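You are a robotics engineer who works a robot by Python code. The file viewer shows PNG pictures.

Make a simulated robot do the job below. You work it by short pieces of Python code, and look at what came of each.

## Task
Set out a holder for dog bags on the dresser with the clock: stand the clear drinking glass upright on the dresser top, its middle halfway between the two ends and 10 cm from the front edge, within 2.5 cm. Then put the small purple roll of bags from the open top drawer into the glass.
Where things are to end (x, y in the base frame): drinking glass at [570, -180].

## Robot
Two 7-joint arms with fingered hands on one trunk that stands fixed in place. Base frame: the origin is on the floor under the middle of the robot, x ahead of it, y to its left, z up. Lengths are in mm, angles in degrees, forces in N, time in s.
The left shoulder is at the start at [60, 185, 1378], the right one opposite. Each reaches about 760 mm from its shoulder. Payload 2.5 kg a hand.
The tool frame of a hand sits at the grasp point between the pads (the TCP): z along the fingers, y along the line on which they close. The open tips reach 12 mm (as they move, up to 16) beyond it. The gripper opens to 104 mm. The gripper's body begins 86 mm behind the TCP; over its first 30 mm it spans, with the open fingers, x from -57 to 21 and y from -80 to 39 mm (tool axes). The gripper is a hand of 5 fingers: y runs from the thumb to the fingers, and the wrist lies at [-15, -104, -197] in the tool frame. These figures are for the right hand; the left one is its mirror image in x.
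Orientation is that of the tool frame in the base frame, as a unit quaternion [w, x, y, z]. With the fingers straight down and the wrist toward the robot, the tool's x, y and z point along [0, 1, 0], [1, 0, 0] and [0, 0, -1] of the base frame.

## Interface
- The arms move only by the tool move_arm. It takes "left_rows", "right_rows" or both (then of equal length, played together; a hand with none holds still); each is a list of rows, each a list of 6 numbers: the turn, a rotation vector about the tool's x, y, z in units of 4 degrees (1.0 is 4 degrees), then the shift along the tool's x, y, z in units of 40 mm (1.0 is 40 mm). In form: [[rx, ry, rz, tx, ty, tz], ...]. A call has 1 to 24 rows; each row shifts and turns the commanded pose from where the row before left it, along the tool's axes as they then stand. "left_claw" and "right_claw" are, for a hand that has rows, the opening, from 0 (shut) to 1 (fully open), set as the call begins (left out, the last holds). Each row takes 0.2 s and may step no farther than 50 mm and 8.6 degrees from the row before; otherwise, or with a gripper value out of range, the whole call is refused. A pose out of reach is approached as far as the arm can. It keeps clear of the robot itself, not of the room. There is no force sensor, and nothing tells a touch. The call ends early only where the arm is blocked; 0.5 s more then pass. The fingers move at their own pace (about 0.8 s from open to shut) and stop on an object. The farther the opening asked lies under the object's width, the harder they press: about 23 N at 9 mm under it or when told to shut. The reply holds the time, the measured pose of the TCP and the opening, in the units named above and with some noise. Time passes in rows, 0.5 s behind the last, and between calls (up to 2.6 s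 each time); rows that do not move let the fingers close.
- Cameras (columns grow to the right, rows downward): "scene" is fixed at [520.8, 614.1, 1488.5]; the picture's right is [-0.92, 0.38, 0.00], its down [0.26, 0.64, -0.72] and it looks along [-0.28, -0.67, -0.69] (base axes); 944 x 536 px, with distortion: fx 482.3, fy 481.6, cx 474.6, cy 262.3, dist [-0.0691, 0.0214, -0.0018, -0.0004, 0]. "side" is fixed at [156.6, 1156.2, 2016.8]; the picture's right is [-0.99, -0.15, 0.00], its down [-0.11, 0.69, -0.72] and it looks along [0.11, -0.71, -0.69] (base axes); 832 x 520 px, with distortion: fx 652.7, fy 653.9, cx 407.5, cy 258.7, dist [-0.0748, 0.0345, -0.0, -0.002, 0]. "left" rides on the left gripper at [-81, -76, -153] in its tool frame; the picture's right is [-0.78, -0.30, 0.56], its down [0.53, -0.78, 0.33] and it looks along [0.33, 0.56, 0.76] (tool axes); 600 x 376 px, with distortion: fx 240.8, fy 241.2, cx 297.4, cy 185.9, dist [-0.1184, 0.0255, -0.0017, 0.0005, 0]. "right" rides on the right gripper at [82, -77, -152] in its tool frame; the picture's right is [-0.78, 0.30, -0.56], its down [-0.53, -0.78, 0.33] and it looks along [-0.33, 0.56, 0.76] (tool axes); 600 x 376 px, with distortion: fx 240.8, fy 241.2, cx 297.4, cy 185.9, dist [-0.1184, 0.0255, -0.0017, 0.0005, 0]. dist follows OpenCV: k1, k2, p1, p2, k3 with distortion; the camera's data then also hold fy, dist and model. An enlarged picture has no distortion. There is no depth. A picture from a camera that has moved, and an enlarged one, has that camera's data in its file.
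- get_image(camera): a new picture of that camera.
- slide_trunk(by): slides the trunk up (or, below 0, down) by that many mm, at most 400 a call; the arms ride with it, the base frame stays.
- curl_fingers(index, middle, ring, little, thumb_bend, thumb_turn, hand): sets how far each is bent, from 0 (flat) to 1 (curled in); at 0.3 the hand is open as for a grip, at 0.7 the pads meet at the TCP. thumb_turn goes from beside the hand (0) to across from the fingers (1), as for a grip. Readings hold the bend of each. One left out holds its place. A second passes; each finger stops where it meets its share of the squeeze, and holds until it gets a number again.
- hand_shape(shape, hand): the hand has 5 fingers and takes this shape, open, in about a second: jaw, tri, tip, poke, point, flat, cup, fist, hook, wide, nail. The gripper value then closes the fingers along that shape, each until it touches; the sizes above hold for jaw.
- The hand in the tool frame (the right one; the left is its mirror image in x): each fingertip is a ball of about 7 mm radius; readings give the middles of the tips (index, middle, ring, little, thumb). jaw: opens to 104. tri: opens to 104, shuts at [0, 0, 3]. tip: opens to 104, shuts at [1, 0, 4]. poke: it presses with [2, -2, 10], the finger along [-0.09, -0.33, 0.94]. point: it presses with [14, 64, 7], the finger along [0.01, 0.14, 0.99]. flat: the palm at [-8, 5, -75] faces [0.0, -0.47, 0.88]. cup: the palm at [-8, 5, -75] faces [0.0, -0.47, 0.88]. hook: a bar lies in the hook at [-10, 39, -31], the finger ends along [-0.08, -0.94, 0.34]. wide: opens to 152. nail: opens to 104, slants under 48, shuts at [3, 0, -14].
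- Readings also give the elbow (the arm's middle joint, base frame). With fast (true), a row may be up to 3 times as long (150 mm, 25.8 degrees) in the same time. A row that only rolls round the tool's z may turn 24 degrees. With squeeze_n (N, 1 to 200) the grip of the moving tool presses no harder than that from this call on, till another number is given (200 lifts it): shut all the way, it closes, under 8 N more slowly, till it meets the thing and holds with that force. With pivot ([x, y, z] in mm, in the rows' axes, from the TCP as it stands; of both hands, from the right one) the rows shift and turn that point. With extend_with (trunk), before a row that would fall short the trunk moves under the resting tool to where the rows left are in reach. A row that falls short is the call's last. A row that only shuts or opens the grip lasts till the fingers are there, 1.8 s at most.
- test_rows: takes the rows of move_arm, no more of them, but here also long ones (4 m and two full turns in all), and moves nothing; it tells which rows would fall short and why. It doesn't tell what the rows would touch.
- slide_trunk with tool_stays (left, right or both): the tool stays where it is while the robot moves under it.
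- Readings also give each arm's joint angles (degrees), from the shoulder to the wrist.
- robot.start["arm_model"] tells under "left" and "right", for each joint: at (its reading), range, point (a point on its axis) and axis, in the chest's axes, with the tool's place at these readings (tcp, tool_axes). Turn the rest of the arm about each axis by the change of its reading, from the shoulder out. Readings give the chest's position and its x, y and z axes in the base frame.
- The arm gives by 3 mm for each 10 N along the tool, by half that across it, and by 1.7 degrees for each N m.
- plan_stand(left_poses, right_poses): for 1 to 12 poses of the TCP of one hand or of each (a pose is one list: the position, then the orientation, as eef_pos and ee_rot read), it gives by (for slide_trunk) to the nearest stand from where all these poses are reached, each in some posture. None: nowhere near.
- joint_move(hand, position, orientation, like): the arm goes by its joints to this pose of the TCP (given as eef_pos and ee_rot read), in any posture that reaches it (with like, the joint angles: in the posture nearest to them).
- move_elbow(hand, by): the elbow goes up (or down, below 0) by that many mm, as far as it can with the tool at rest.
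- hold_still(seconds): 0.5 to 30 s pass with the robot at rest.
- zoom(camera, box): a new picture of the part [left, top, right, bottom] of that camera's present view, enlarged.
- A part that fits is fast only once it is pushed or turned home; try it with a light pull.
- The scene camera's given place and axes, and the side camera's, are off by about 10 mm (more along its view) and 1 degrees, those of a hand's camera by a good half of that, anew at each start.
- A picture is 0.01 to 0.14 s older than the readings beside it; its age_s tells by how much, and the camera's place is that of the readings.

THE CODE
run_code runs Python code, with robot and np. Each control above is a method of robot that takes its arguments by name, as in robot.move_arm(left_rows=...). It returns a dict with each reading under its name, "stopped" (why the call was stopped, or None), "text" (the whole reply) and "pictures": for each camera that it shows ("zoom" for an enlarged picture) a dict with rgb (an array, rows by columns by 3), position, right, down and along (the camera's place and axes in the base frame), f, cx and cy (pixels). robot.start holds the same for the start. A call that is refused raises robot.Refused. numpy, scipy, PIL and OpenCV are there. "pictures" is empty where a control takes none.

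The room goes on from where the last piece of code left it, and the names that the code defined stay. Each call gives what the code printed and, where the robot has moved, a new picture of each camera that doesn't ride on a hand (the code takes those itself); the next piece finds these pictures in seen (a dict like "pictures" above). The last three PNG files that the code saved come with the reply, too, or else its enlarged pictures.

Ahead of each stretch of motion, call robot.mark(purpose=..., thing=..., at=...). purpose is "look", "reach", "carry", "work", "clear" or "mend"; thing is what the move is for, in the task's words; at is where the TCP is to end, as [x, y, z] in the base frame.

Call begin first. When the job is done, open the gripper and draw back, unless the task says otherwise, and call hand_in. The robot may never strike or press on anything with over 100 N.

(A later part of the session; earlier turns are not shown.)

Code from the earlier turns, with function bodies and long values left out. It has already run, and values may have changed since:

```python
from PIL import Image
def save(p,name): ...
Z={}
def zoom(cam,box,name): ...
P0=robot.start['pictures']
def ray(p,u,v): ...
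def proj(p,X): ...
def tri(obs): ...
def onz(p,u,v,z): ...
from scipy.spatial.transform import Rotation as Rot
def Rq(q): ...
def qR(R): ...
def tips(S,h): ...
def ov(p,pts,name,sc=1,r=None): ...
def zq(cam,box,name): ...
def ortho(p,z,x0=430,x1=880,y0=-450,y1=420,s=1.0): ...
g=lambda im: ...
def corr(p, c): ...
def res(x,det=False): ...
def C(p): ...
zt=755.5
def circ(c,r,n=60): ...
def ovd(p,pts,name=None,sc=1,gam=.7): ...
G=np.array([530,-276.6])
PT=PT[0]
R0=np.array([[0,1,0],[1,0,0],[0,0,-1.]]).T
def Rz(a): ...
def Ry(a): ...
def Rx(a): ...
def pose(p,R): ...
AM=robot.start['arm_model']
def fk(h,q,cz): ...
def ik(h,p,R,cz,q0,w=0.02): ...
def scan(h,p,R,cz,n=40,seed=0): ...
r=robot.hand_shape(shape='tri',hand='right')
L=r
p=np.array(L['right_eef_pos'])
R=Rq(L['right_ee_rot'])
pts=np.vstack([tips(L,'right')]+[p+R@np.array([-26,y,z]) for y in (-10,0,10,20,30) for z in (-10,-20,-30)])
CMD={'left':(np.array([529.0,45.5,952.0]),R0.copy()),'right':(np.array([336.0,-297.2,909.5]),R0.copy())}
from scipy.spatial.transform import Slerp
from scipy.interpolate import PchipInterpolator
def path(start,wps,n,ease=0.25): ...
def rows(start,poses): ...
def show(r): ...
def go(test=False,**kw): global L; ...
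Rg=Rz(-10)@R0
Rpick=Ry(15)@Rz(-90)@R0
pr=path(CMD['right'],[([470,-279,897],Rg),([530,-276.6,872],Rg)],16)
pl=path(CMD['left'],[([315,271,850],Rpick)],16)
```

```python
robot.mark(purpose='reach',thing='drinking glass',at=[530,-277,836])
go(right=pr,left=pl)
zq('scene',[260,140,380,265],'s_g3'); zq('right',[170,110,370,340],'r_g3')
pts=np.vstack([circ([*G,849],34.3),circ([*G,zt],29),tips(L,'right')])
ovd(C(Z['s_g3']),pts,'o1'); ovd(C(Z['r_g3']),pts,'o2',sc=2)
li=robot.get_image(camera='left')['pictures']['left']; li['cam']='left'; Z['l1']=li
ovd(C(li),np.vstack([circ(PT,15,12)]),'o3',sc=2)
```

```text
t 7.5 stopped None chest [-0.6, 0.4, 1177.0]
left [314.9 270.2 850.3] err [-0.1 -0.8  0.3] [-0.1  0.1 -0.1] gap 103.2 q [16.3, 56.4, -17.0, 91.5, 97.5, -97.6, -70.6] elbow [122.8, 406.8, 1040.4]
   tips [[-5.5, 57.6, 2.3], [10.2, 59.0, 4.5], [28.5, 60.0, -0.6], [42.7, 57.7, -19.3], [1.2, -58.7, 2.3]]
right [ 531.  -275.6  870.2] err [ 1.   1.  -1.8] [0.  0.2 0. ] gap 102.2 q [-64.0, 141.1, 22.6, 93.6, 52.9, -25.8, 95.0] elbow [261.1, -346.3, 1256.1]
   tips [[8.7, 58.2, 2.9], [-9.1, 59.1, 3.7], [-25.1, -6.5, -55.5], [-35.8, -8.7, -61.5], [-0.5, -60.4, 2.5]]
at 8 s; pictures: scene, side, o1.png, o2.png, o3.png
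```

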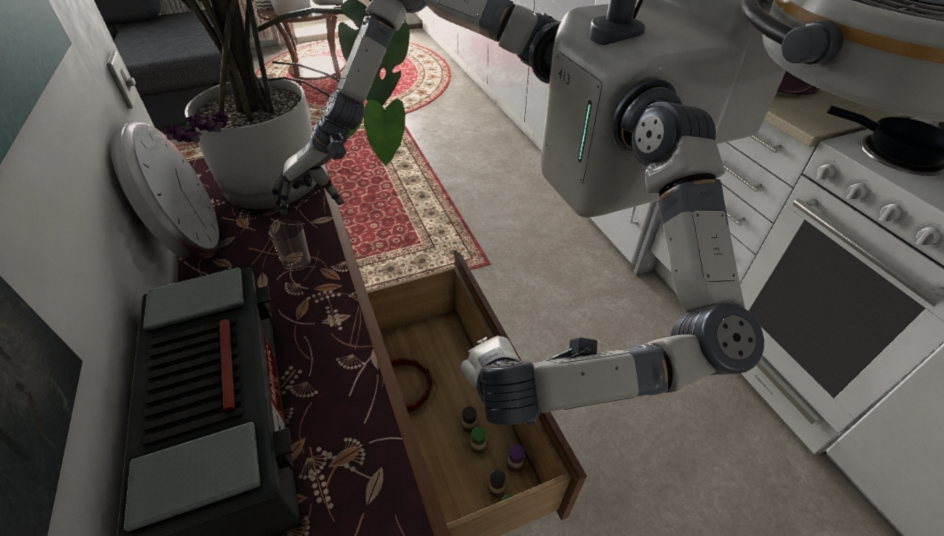

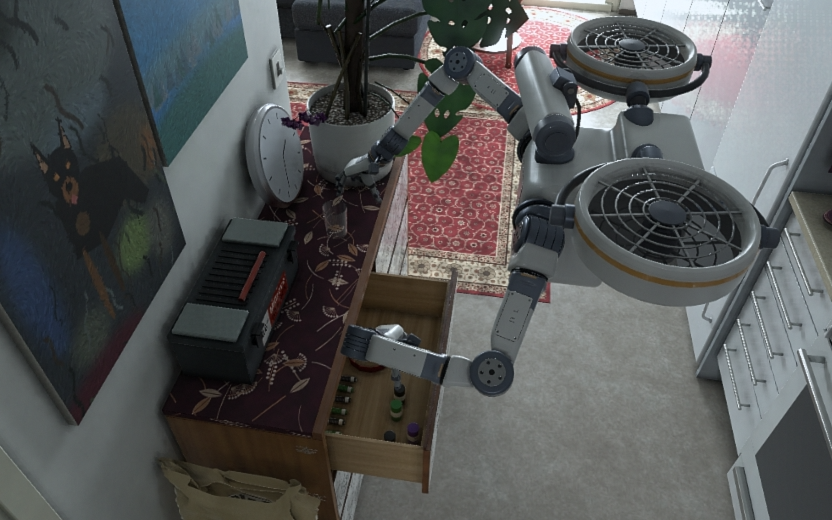

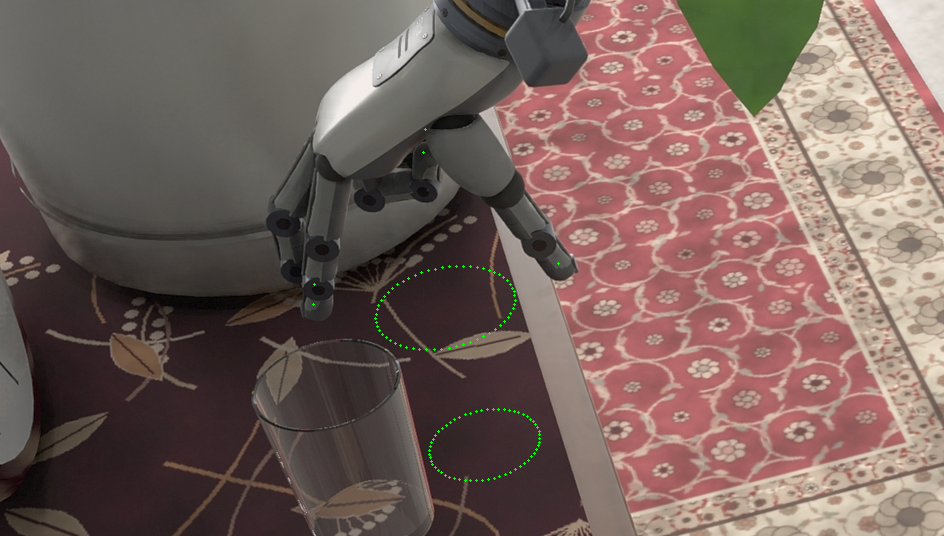

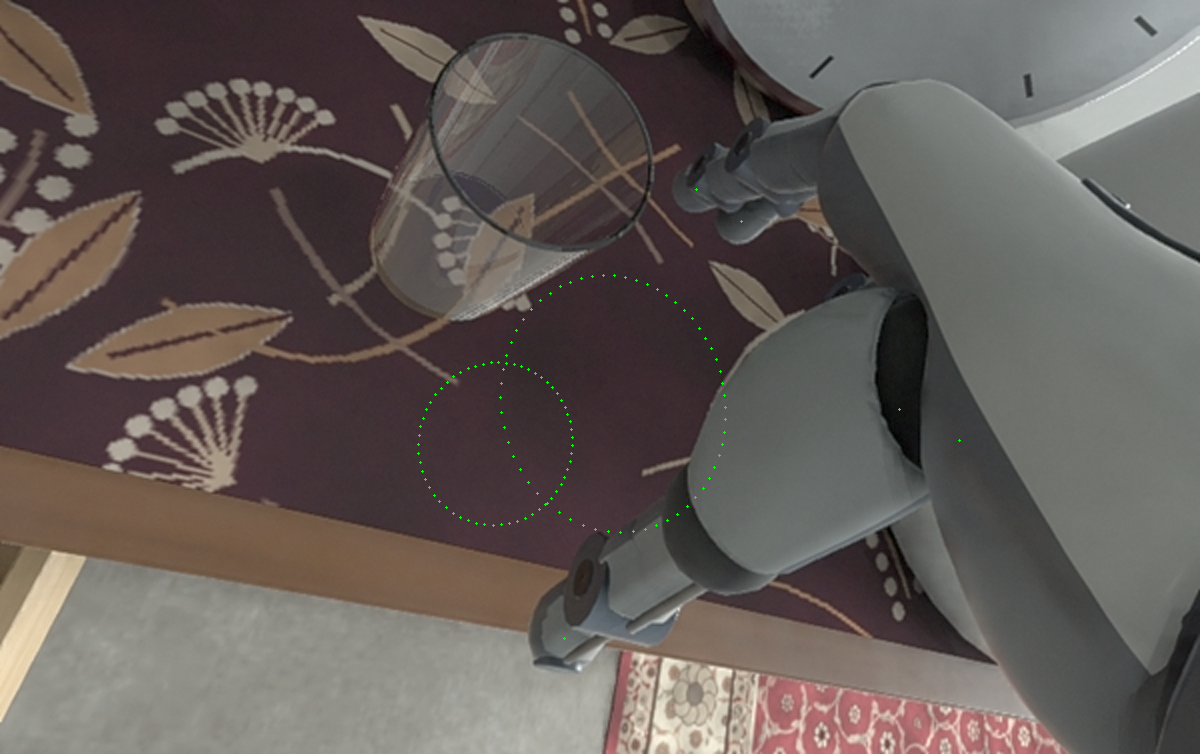

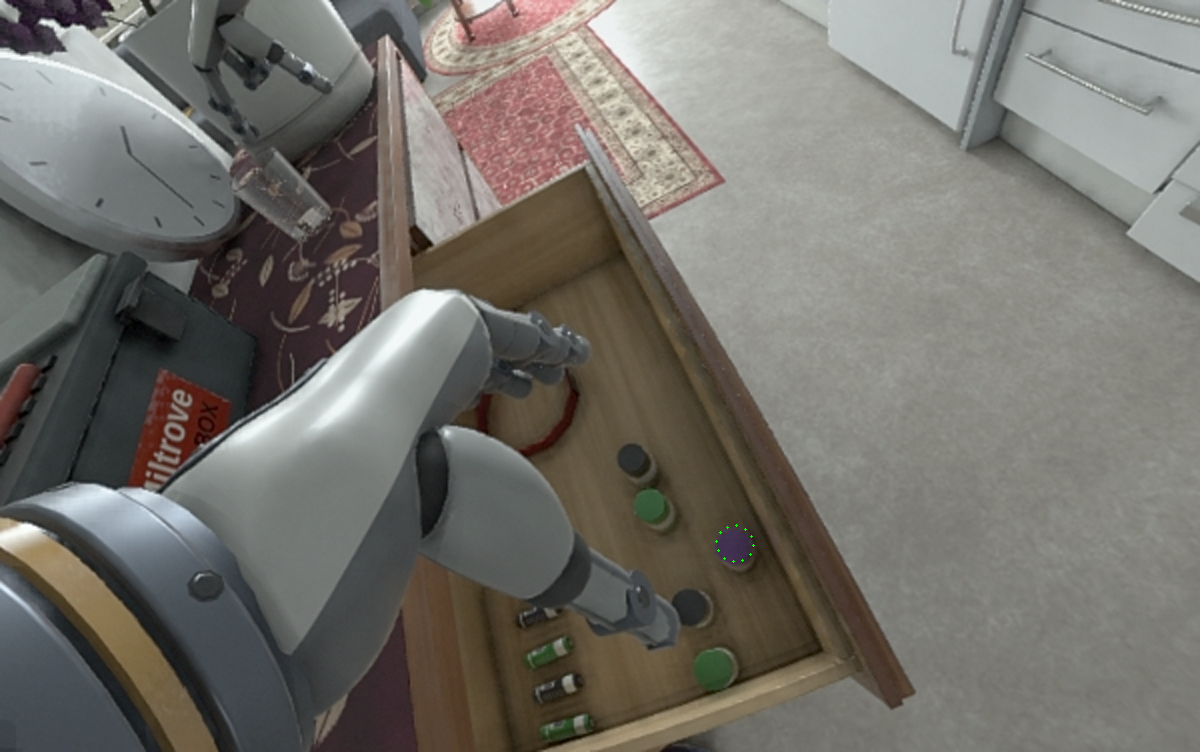

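```python
zq('scene',[250,200,335,280],'s_g4'); zq('side',[300,180,375,250],'d_g4')
print('rim now',tri([(C(Z['s_g3']),326,385),(C(Z['r_g3']),270.5,70.5)]))
G2=tri([(C(Z['s_g3']),326,385),(C(Z['r_g3']),270.5,70.5)])[0]
pts=np.vstack([circ([*G2[:2],849],34.3),circ([*G2[:2],zt],29)])
a=ovd(C(Z['s_g4']),pts)[:518,200:750]; b=ovd(C(Z['d_g4']),pts)[:518,150:700]
Image.fromarray(np.hstack([a,b])).save('o1.png')
ovd(C(Z['r_g3']),pts,'o2',sc=2)
ovd(C(Z['r_f2']),np.vstack([circ([*G,849],34.3),circ([*G,zt],29)]),'o3',sc=2)
print(L['text'])
```

```text
rim now (array([ 592.9, -234.3,  849.6]), [0.2, 0.2])
time_s: 7.5
left_eef_pos: [314.9, 270.2, 850.3]
left_ee_rot: [0.001, 0.991, -0.001, -0.131]
left_finger_gap: 103.2
left_shape: jaw
left_bend: [0.3, 0.3, 0.3, 0.3, 0.3, 0.97]
left_fingertips: [[-5.5, 57.6, 2.3], [10.2, 59.0, 4.5], [28.5, 60.0, -0.6], [42.7, 57.7, -19.3], [1.2, -58.7, 2.3]]
left_joint angles: [16.3, 56.4, -17.0, 91.5, 97.5, -97.6, -70.6]
left_elbow: [122.8, 406.8, 1040.4]
right_eef_pos: [531.0, -275.6, 870.2]
right_ee_rot: [-0.001, 0.766, 0.643, -0.001]
right_finger_gap: 102.2
right_shape: tri
right_bend: [0.31, 0.3, 0.95, 0.96, 0.3, 0.97]
right_fingertips: [[8.7, 58.2, 2.9], [-9.1, 59.1, 3.7], [-25.1, -6.5, -55.5], [-35.8, -8.7, -61.5], [-0.5, -60.4, 2.5]]
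right_joint angles: [-64.0, 141.1, 22.6, 93.6, 52.9, -25.8, 95.0]
right_elbow: [261.1, -346.3, 1256.1]
left joints allow a turn about the tool's z of: [120.0, -140.0]
right joints allow a turn about the tool's z of: [20.0, -50.0]
trunk travel left (down, up): [-573.0, 367.0]
chest position: [-0.6, 0.4, 1177.0]
chest axes: [[1.0, 0.0, 0.0], [0.0, 1.0, 0.0001], [0.0, -0.0001, 1.0]]
at 8 s; pictures: o1.png, o2.png, o3.png
```

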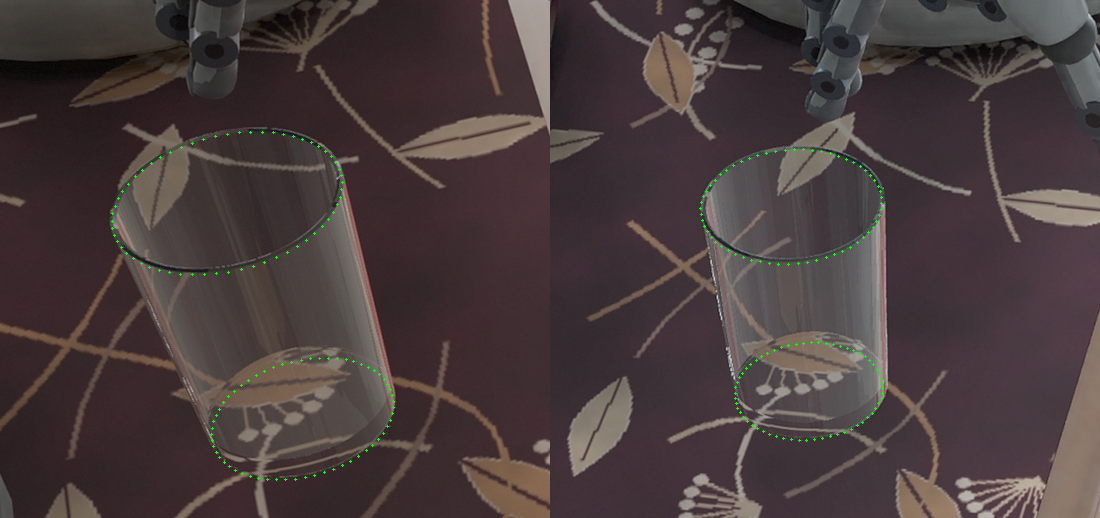

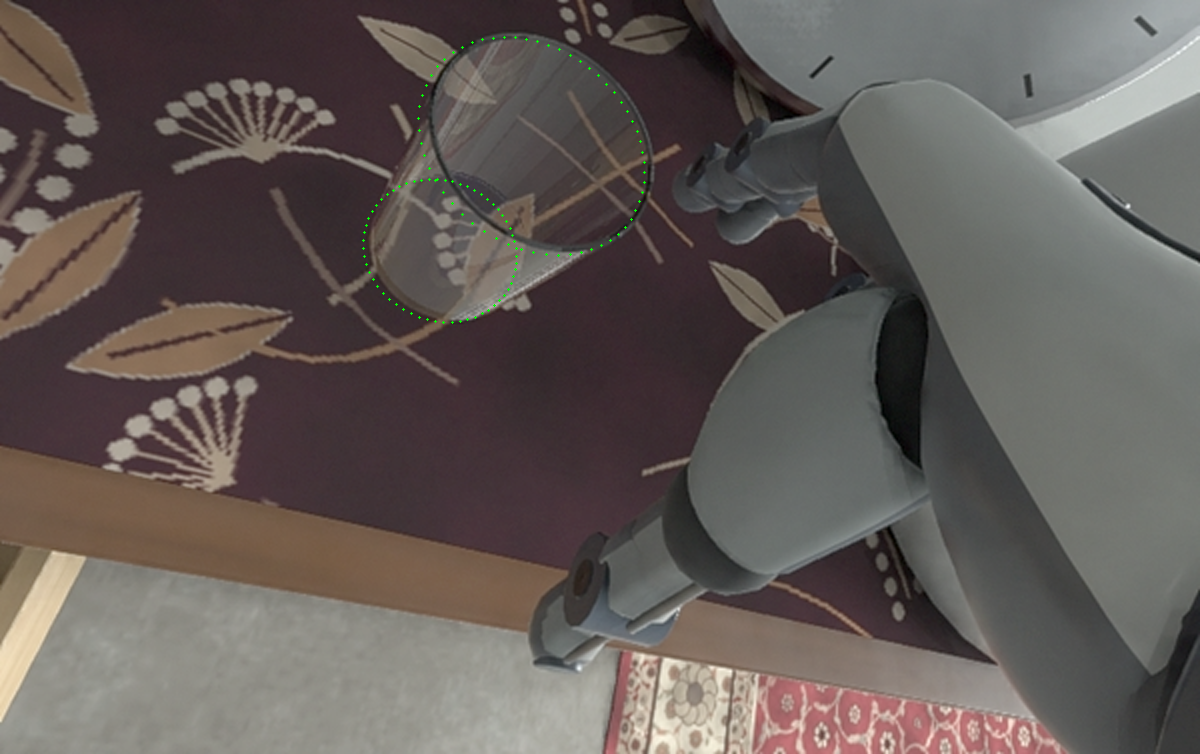

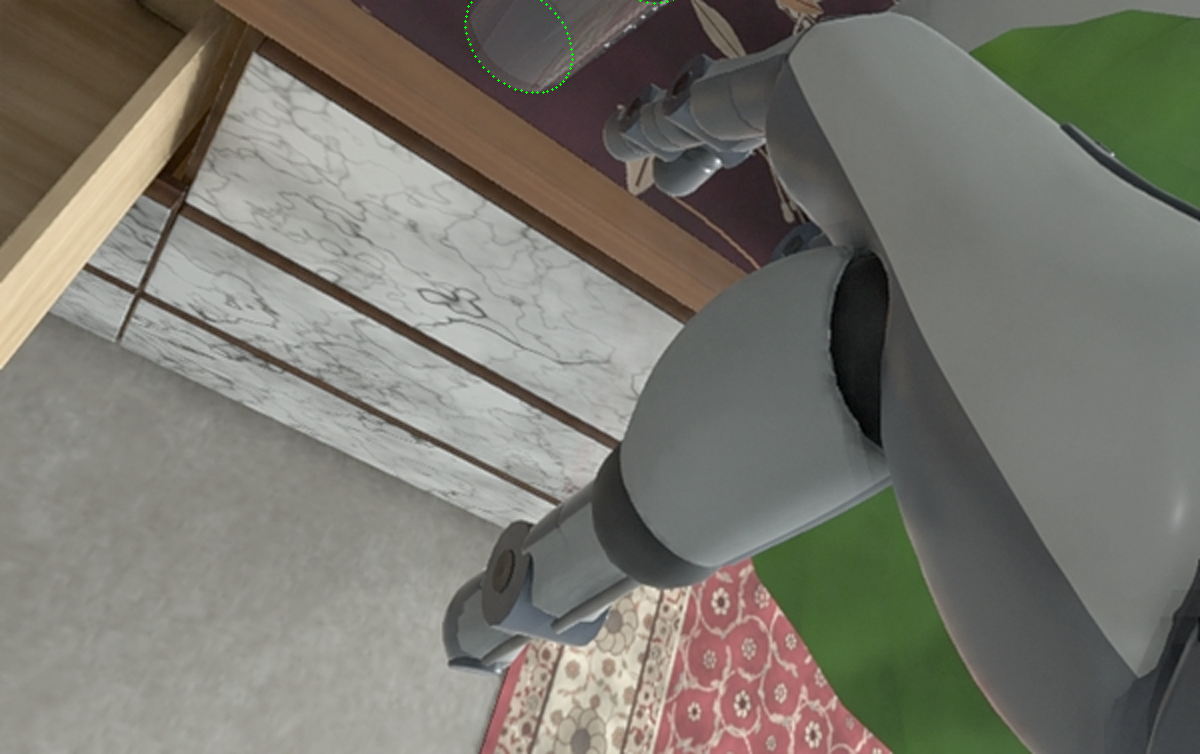

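```python
G=np.array([592.5,-235.5])
pr=path(CMD['right'],[([558,-258,882],Rg),([*G,874],Rg)],6)
pd=path(pr[-1],[([*G,836],Rg)],3)
pc=path(pd[-1],[([590,-231,852],Rg),([573,-186,852],Rg),([570,-180,836],Rg)],8)
go(test=True,right=pr+pd+pc)
q=np.array(L['right_joint angles'])
for p,R in pr+pd+pc:
    q,e=ik('right',p,R,1178,q); print(p.round(0),q.round(0),round(e,1),fk('right',q,1178)[2][3].round(0))
```

```text
right hand would fall short: row 4, 5, 6, 7, 8, 9, 17 (row 4: joint 1, 2 at its end (1 is at the shoulder); short by 14.0 mm and 0.0 degrees; another posture of the arm reaches the last pose; with extend_with the robot looks for a place from which the rows are in reach)
right fingertips at the last pose, as now bent (base frame): [[628.0, -182.0, 831.0], [627.0, -198.0, 830.0], [559.0, -203.0, 889.0], [556.0, -213.0, 895.0], [511.0, -169.0, 833.0]]
[ 536. -273.  876.] [-64. 142.  22.  93.  55. -26.  94.] 0.0 [ 264. -344. 1259.]
[ 548. -264.  881.] [-64. 145.  22.  90.  60. -25.  92.] 0.0 [ 272. -332. 1262.]
[ 561. -256.  882.] [-66. 147.  25.  87.  65. -25.  87.] 0.0 [ 278. -325. 1256.]
[ 573. -248.  881.] [-66. 147.  26.  86.  65. -25.  87.] 9.9 [ 279. -325. 1256.]
[ 586. -240.  877.] [-66. 147.  27.  86.  64. -24.  88.] 22.5 [ 279. -325. 1256.]
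[ 592. -236.  874.] [-66. 147.  27.  86.  63. -24.  88.] 29.3 [ 279. -324. 1256.]
[ 592. -236.  862.] [-66. 147.  25.  87.  59. -22.  93.] 36.7 [ 279. -325. 1255.]
[ 592. -236.  848.] [-66. 147.  23.  88.  53. -21.  99.] 46.1 [ 278. -325. 1255.]
[ 592. -236.  836.] [-66. 147.  22.  89.  49. -20. 104.] 54.1 [ 278. -326. 1255.]
[ 592. -235.  842.] [-66. 147.  23.  88.  51. -21. 101.] 49.6 [ 278. -326. 1255.]
[ 590. -231.  852.] [-66. 147.  24.  88.  54. -22.  98.] 42.9 [ 278. -325. 1255.]
[ 587. -223.  852.] [-66. 147.  25.  89.  54. -23.  99.] 43.1 [ 279. -325. 1255.]
[ 582. -209.  852.] [-66. 147.  26.  91.  52. -25. 101.] 44.4 [ 279. -325. 1256.]
[ 576. -195.  852.] [-66. 147.  28.  93.  51. -27. 102.] 46.2 [ 279. -324. 1256.]
[ 573. -185.  852.] [-66. 147.  29.  94.  50. -28. 103.] 47.5 [ 279. -324. 1256.]
[ 571. -181.  842.] [-66. 147.  28.  96.  48. -27. 106.] 54.3 [ 279. -324. 1256.]
[ 570. -180.  836.] [-66. 147.  27.  96.  46. -27. 108.] 58.5 [ 279. -324. 1256.]
at 8 s; pictures: scene, side
```

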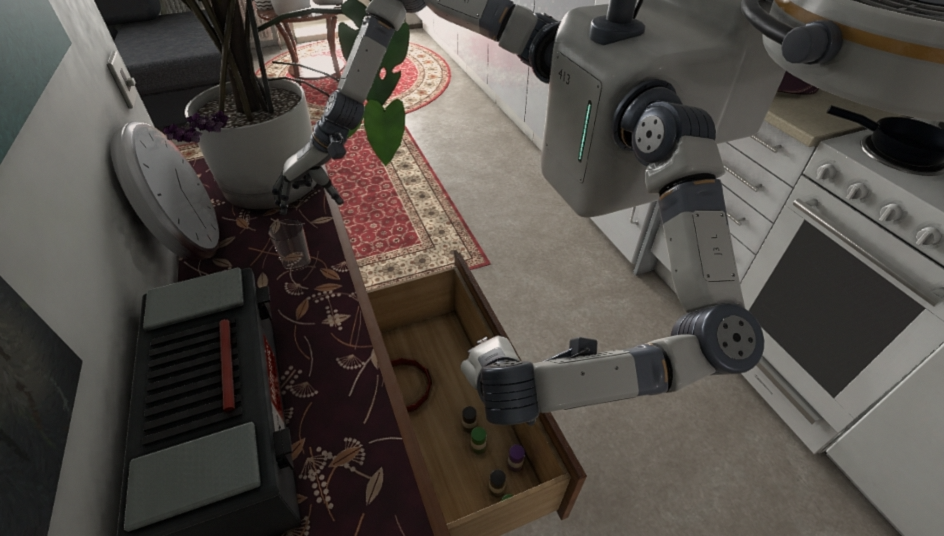

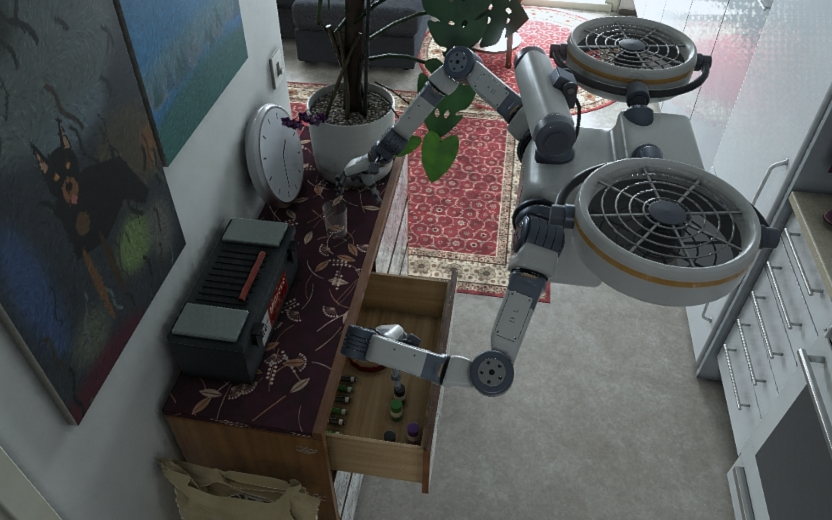

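```python
def best(h,p,R,cz,q0):
    lo,hi=np.array(AM[h]['range']).T
    from scipy.optimize import minimize
    q,e=ik(h,np.array(p,float),R,cz,q0)
    if e>1: return q.round(0),-round(e,1)
    def eq(x):
        pp,RR,_=fk(h,x[:7],cz); return np.r_[(pp-p)/10,20*Rot.from_matrix(RR@R.T).as_rotvec()]
    so=minimize(lambda x:-x[7],np.r_[q,0],constraints=[{'type':'eq','fun':eq},{'type':'ineq','fun':lambda x:np.r_[x[:7]-lo-x[7],hi-x[:7]-x[7]]}],method='SLSQP')
    return so.x[:7].round(0),round(so.x[7],1)
q0=np.array(L['right_joint angles']); ql=np.array(L['left_joint angles'])
Rput=Rz(90)@Rpick
for cz in (1078,1048,1018):
    for yaw in (-10,5,20):
        print(cz,yaw,[best('right',p,Rz(yaw)@R0,cz,q0)[1] for p in ([*G,874],[*G,836],[570,-180,836],[570,-180,880])])
    print('  left',[best('left',p,R,cz,ql) for p,R in (([286,271,585],Rpick),([305,271,800],Rpick),([570,-180,930],Rput),([570,-180,855],Rput))])
```

```text
1078 -10 [np.float64(3.3), np.float64(0.4), np.float64(-4.4), np.float64(2.1)]
1078 5 [np.float64(4.6), np.float64(1.5), np.float64(1.1), np.float64(4.2)]
1078 20 [np.float64(4.2), np.float64(1.0), np.float64(1.7), np.float64(5.0)]
  left [(array([ 31.,  56., -68.,  67., 114., -65., -97.]), np.float64(49.6)), (array([ 76.,  79., -93.,  99., 126., -77., -75.]), np.float64(38.5)), (array([ 95., -14., -90.,  45.,  67., -63.,  70.]), np.float64(8.6)), (array([ 85., -14., -90.,  45.,  57., -59.,  73.]), np.float64(8.6))]
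1048 -10 [np.float64(5.0), np.float64(2.7), np.float64(1.2), np.float64(3.6)]
1048 5 [np.float64(6.4), np.float64(4.0), np.float64(3.3), np.float64(5.8)]
1048 20 [np.float64(6.1), np.float64(3.6), np.float64(4.0), np.float64(6.6)]
  left [(array([ 32.,  61., -68.,  75., 115., -66., -93.]), np.float64(49.3)), (array([  91.,   80., -103.,  101.,  128.,  -79.,  -73.]), np.float64(35.9)), (array([100., -15., -90.,  42.,  72., -65.,  68.]), np.float64(7.7)), (array([ 89., -14., -90.,  46.,  61., -61.,  72.]), np.float64(8.9))]
1018 -10 [np.float64(6.2), np.float64(4.6), np.float64(3.0), np.float64(4.6)]
1018 5 [np.float64(7.6), np.float64(5.9), np.float64(5.2), np.float64(6.9)]
1018 20 [np.float64(7.4), np.float64(5.6), np.float64(5.9), np.float64(7.7)]
  left [(array([ 35.,  65., -69.,  82., 115., -66., -89.]), np.float64(48.6)), (array([ 105.,   80., -114.,  102.,  131.,  -82.,  -70.]), np.float64(33.1)), (array([104., -17., -90.,  38.,  77., -66.,  65.]), np.float64(6.2)), (array([ 93., -14., -90.,  45.,  65., -63.,  71.]), np.float64(8.8))]
at 8 s; pictures: none, as the robot has not moved
```

```python
sc,sdc=C(P0['scene']),C(P0['side'])
print('unit fronts',onz(sc,640,272,0),onz(sc,720,345,0),onz(sc,818,452,0),onz(sdc,700,376,0))
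print('counter edge',onz(sc,722,90,900),onz(sc,818,145,900),onz(sdc,792,195,900),'pan handle',onz(sc,830,110,960))
for z in (1250,1350): print('rotor back',onz(sdc,782,237,z),onz(sdc,712,60,z),'front',onz(sdc,570,215,z))
print('rotor pivot',tri([(sc,806,45),(sdc,568,214)]))
```

```text
unit fronts [-726.9 -483.8    0. ] [-779.2  -33.8    0. ] [-779.  435.    0.] [-714.1 -485.2    0. ]
counter edge [-663.3 -357.6  900. ] [-668.9  -25.   900. ] [-690.7 -448.2  900. ] pan handle [-731.6  -74.9  960. ]
rotor back [-369.   185.6 1250. ] [-367.9 -509.  1250. ] front [  14.1  189.  1250. ]
rotor back [-299.   311.1 1350. ] [-298.1 -292.5 1350. ] front [  33.9  314.1 1350. ]
rotor pivot (array([  33. ,  288.7, 1329.4]), [1.5, 1.5])
at 8 s; pictures: none, as the robot has not moved
```

```python
robot.mark(purpose='reach',thing='drinking glass',at=[592,-235,836])
L=robot.slide_trunk(by=-130,tool_stays='right')
CMD['left']=(CMD['left'][0]-[0,0,130],CMD['left'][1]); show(L)
Rg=Rz(5)@R0
pr=path(CMD['right'],[([558,-258,881],Rz(-3)@R0),([*G,874],Rg)],6)
pd=path(pr[-1],[([*G,836],Rg)],3)
pc=path(pd[-1],[([590,-231,852],Rg),([573,-186,852],Rg),([570,-180,836],Rg)],8)
go(test=True,right=pr+pd+pc)
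zq('scene',[250,170,345,280],'s_g4')
ovd(C(Z['s_g4']),np.vstack([circ([*G,849],34.3),circ([*G,zt],29),tips(L,'right')]),'o1')
```

```text
t 9.9 stopped None chest [-0.5, 0.1, 1051.5]
left [317.  271.5 721.5] err [2.  0.5 1.5] [-0.   0.1 -0. ] gap 103.2 q [16.1, 56.1, -16.9, 91.2, 97.0, -97.5, -70.8] elbow [119.8, 405.7, 904.5]
   tips [[-5.5, 57.6, 2.3], [10.2, 59.0, 4.5], [28.5, 60.0, -0.6], [42.7, 57.7, -19.3], [1.2, -58.7, 2.3]]
right [ 531.8 -276.1  870.4] err [ 1.8  0.5 -1.6] [0. 0. 0.] gap 102.2 q [-39.8, 143.3, 16.0, 98.5, 89.7, -28.8, 64.2] elbow [214.8, -342.0, 1206.5]
   tips [[8.7, 58.2, 2.9], [-9.1, 59.1, 3.7], [-25.1, -6.5, -55.5], [-35.8, -8.7, -61.5], [-0.5, -60.4, 2.5]]
every row is in reach
right fingertips at the last pose, as now bent (base frame): [[628.0, -167.0, 831.0], [630.0, -184.0, 830.0], [566.0, -206.0, 889.0], [566.0, -217.0, 895.0], [511.0, -185.0, 832.0]]
at 10 s; pictures: scene, side, o1.png
```

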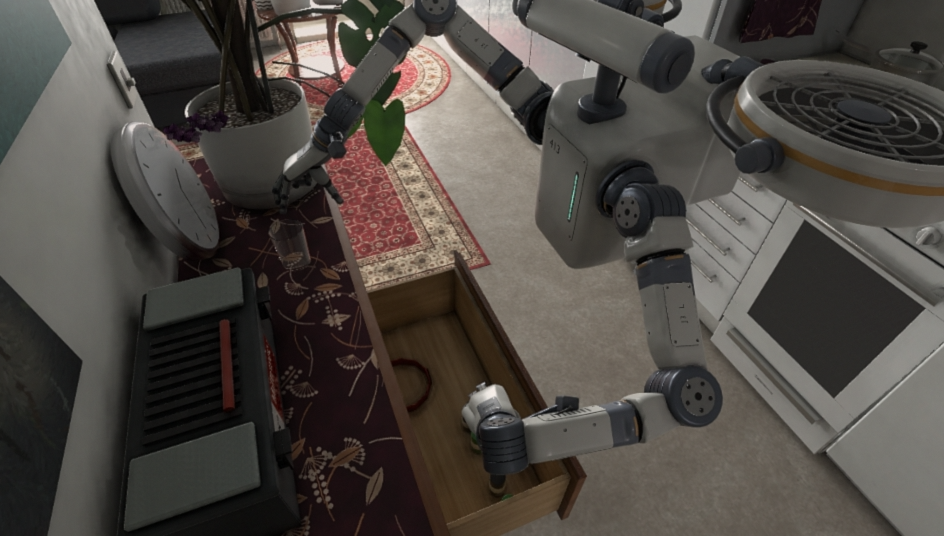

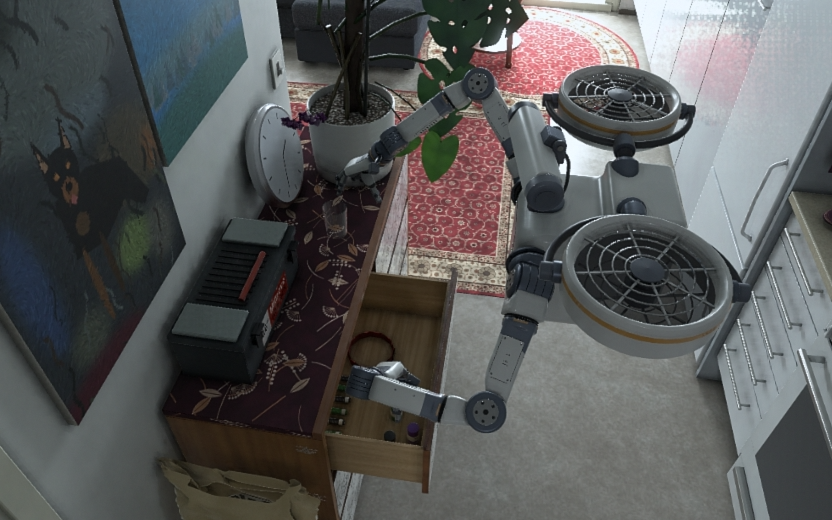

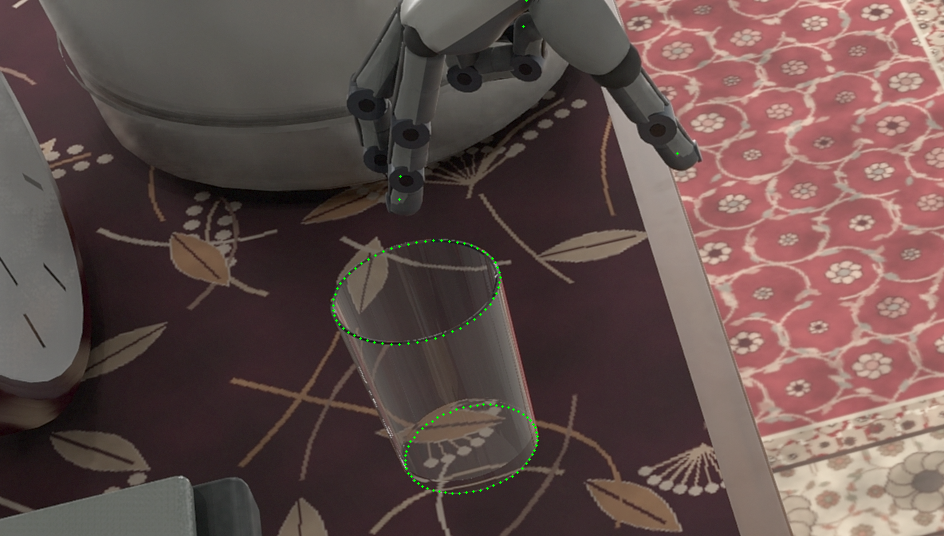

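```python
go(right=pr)
zq('scene',[240,170,345,280],'s_g4'); zq('right',[170,110,370,340],'r_g3')
pts=np.vstack([circ([*G,849],34.3),circ([*G,zt],29),tips(L,'right')])
ovd(C(Z['s_g4']),pts,'o1'); ovd(C(Z['r_g3']),pts,'o2',sc=1.5)
```

```text
t 11.6 stopped None chest [-0.4, 0.4, 1046.7]
left [317.1 271.5 721. ] err [2.1 0.5 1. ] [-0.   0.1 -0. ] gap 103.2 q [16.2, 56.3, -16.7, 91.5, 97.2, -97.6, -70.5] elbow [119.7, 404.4, 902.6]
   tips [[-5.5, 57.6, 2.3], [10.2, 59.0, 4.5], [28.5, 60.0, -0.6], [42.7, 57.7, -19.3], [1.2, -58.7, 2.3]]
right [ 592.8 -234.7  871.5] err [ 0.3  0.8 -2.5] [ 0.1 -0.1 -0.1] gap 102.2 q [-59.1, 141.9, 40.9, 77.4, 102.9, -35.8, 29.9] elbow [257.5, -339.7, 1144.8]
   tips [[8.7, 58.2, 2.9], [-9.1, 59.1, 3.7], [-25.1, -6.5, -55.5], [-35.8, -8.7, -61.5], [-0.5, -60.4, 2.5]]
at 12 s; pictures: scene, side, o1.png, o2.png
```

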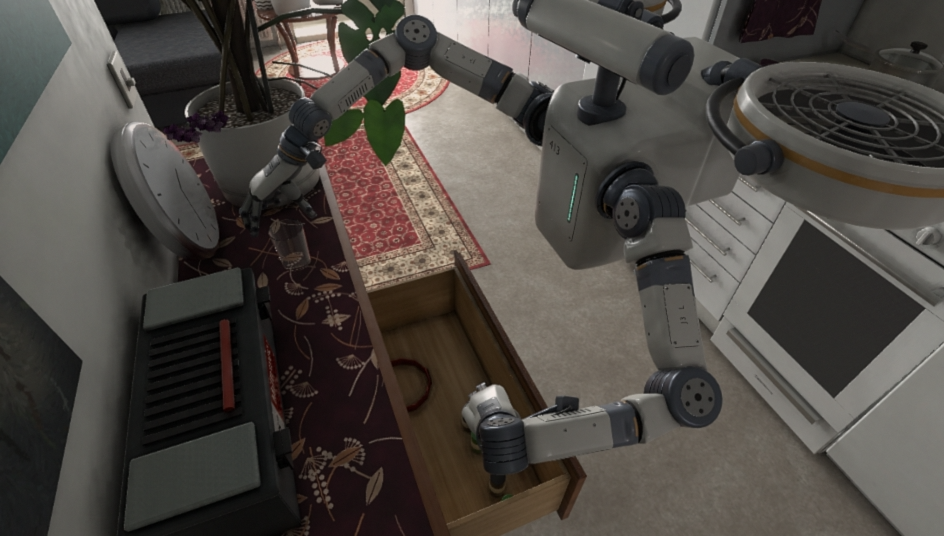

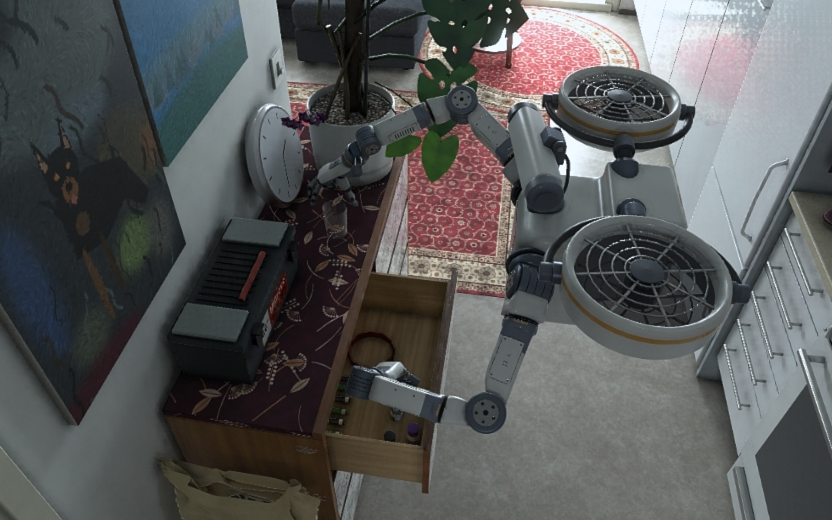

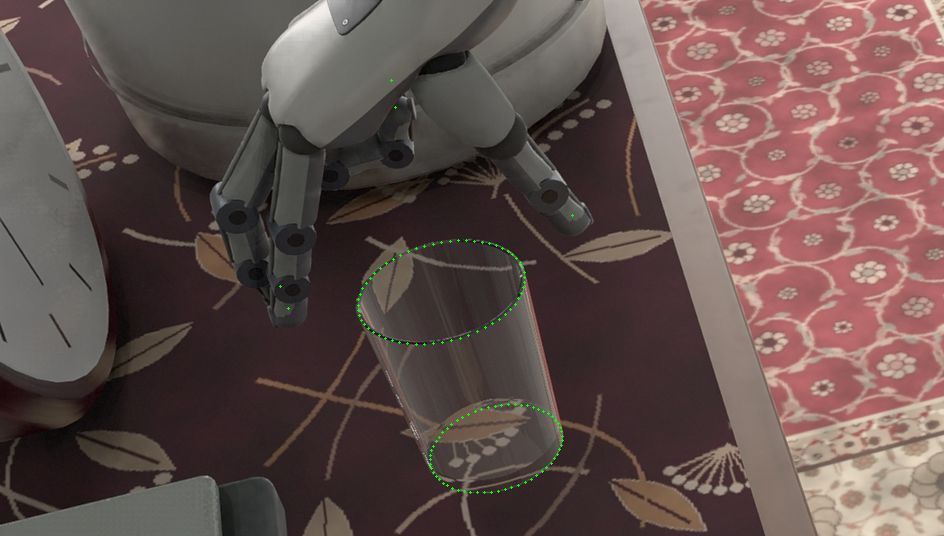

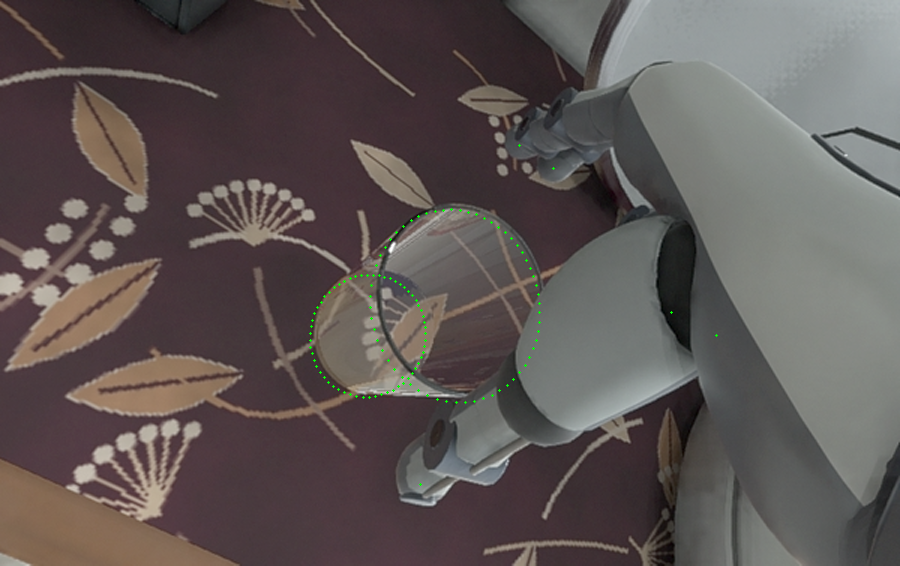

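```python
go(right=path(CMD['right'],[([593.5,-236.5,838],Rg)],4))
go(right=[CMD['right']],right_claw=0.0,squeeze_n=10)
zq('scene',[240,170,345,280],'s_g4'); zq('right',[170,110,370,340],'r_g3')
pts=np.vstack([circ([*G,849],34.3),circ([*G,zt],29),tips(L,'right')])
ovd(C(Z['s_g4']),pts,'o1'); ovd(C(Z['r_g3']),pts,'o2',sc=1.5)
```

```text
t 12.7 stopped None chest [-0.4, 0.4, 1046.7]
left [314.9 270.5 719.3] err [-0.1 -0.5 -0.7] [-0.   0.1 -0. ] gap 103.2 q [16.2, 56.3, -16.7, 91.5, 97.2, -97.6, -70.5] elbow [119.7, 404.4, 902.6]
   tips [[-5.5, 57.6, 2.3], [10.2, 59.0, 4.5], [28.5, 60.0, -0.6], [42.7, 57.7, -19.3], [1.2, -58.7, 2.3]]
right [ 593.8 -237.2  836.5] err [ 0.3 -0.7 -1.5] [ 0.1 -0.1 -0.1] gap 102.2 q [-62.7, 142.5, 38.8, 77.7, 99.7, -30.9, 33.4] elbow [263.4, -338.6, 1134.5]
   tips [[8.7, 58.2, 2.9], [-9.1, 59.1, 3.7], [-25.1, -6.5, -55.5], [-35.8, -8.7, -61.5], [-0.5, -60.4, 2.5]]
t 14.4 stopped None chest [-0.3, 0.4, 1046.7]
left [315.  270.5 719.2] err [ 0.  -0.5 -0.8] [-0.   0.1 -0. ] gap 103.2 q [16.2, 56.3, -16.7, 91.5, 97.2, -97.6, -70.5] elbow [119.7, 404.4, 902.6]
   tips [[-5.5, 57.6, 2.3], [10.2, 59.0, 4.5], [28.5, 60.0, -0.6], [42.7, 57.7, -19.3], [1.2, -58.7, 2.3]]
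right [ 594.2 -237.   836.8] err [ 0.7 -0.5 -1.2] [ 0.1 -0.1 -0.1] gap 65.0 q [-62.6, 142.5, 38.8, 77.6, 99.7, -30.9, 33.4] elbow [264.7, -339.2, 1133.7]
   tips [[8.9, 37.3, 4.3], [-8.8, 38.4, 4.2], [-25.1, -6.5, -55.5], [-35.8, -8.7, -61.5], [-0.6, -41.3, 3.0]]
at 14 s; pictures: scene, side, o1.png, o2.png
```

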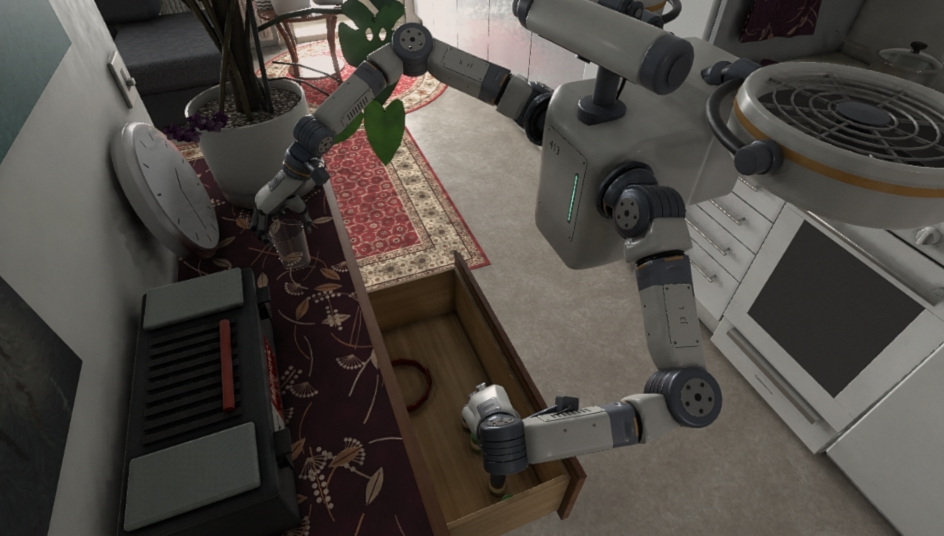

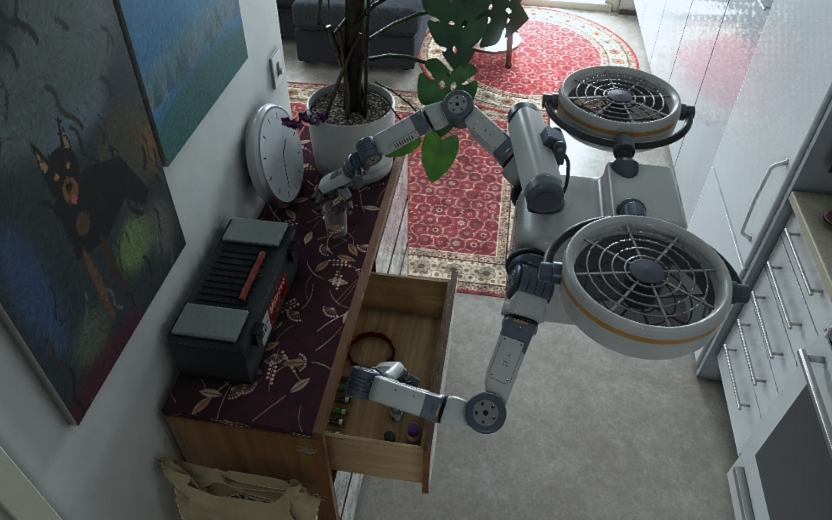

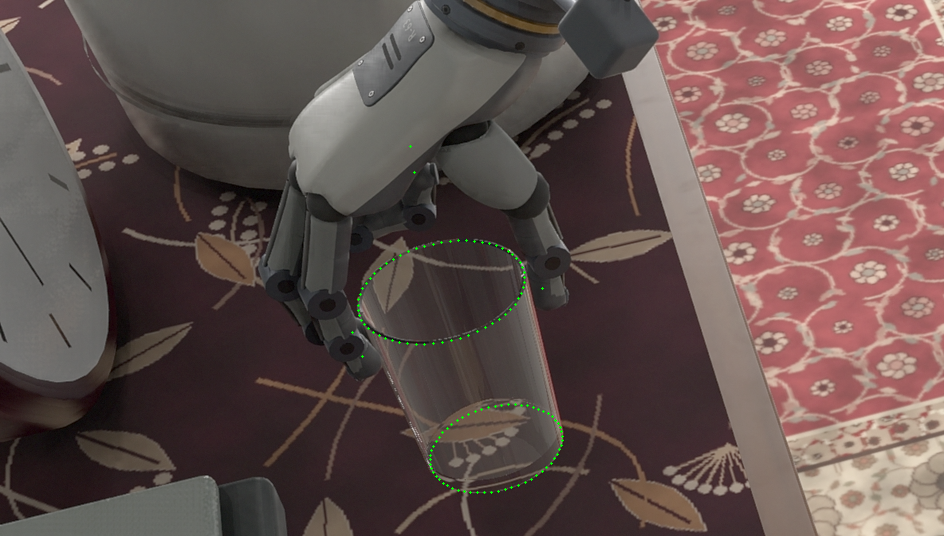

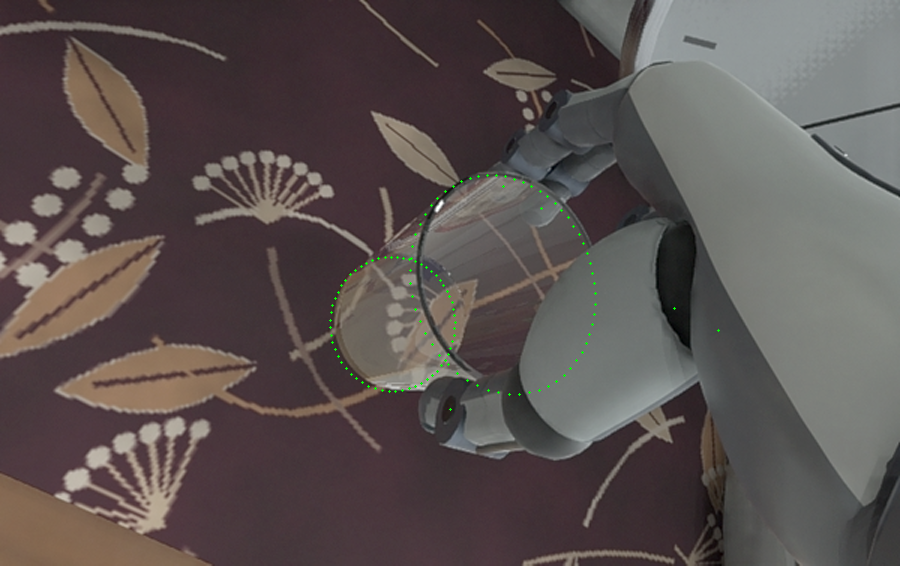

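```python
robot.mark(purpose='carry',thing='drinking glass',at=[571,-180,837])
Rg2=Rz(10)@R0
pc=path(CMD['right'],[([592.5,-234,853],Rg),([582,-208,859],Rz(7.5)@R0),([572,-182.5,852],Rg2),([571.2,-180.3,838],Rg2)],11)
t=robot.test_rows(right_rows=rows(CMD['right'],pc))['text']; print(t)
if t.startswith('every'):
    go(right=pc)
    zq('scene',[240,180,345,300],'s_g4'); zq('right',[170,110,370,340],'r_g3')
    pts=np.vstack([circ([570,-180,849],34.3),circ([570,-180,zt],29),tips(L,'right')])
    ovd(C(Z['s_g4']),pts,'o1'); ovd(C(Z['r_g3']),pts,'o2',sc=1.5)
```

```text
every row is in reach
right fingertips at the last pose, as now bent (base frame): [[608.0, -165.0, 832.0], [611.0, -182.0, 832.0], [570.0, -206.0, 891.0], [570.0, -217.0, 897.0], [532.0, -187.0, 833.0]]
t 16.9 stopped None chest [0.1, -0.6, 1047.3]
left [314.9 270.4 719.3] err [-0.1 -0.6 -0.7] [-0.   0.1 -0. ] gap 103.2 q [16.2, 56.3, -16.7, 91.6, 97.3, -97.7, -70.4] elbow [119.7, 404.4, 902.6]
   tips [[-5.5, 57.6, 2.3], [10.2, 59.0, 4.5], [28.5, 60.0, -0.6], [42.7, 57.7, -19.3], [1.2, -58.7, 2.3]]
right [ 572.8 -179.3  836.4] err [ 1.6  1.  -1.6] [ 0.1 -0.1 -0.3] gap 61.3 q [-60.4, 145.5, 39.5, 86.5, 91.0, -30.6, 44.4] elbow [267.6, -328.2, 1145.7]
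   tips [[8.9, 37.3, 4.3], [-7.9, 38.0, 3.6], [-24.5, -3.8, -66.3], [-37.3, -5.4, -69.8], [0.2, -38.0, 3.2]]
at 17 s; pictures: scene, side, o1.png, o2.png
```

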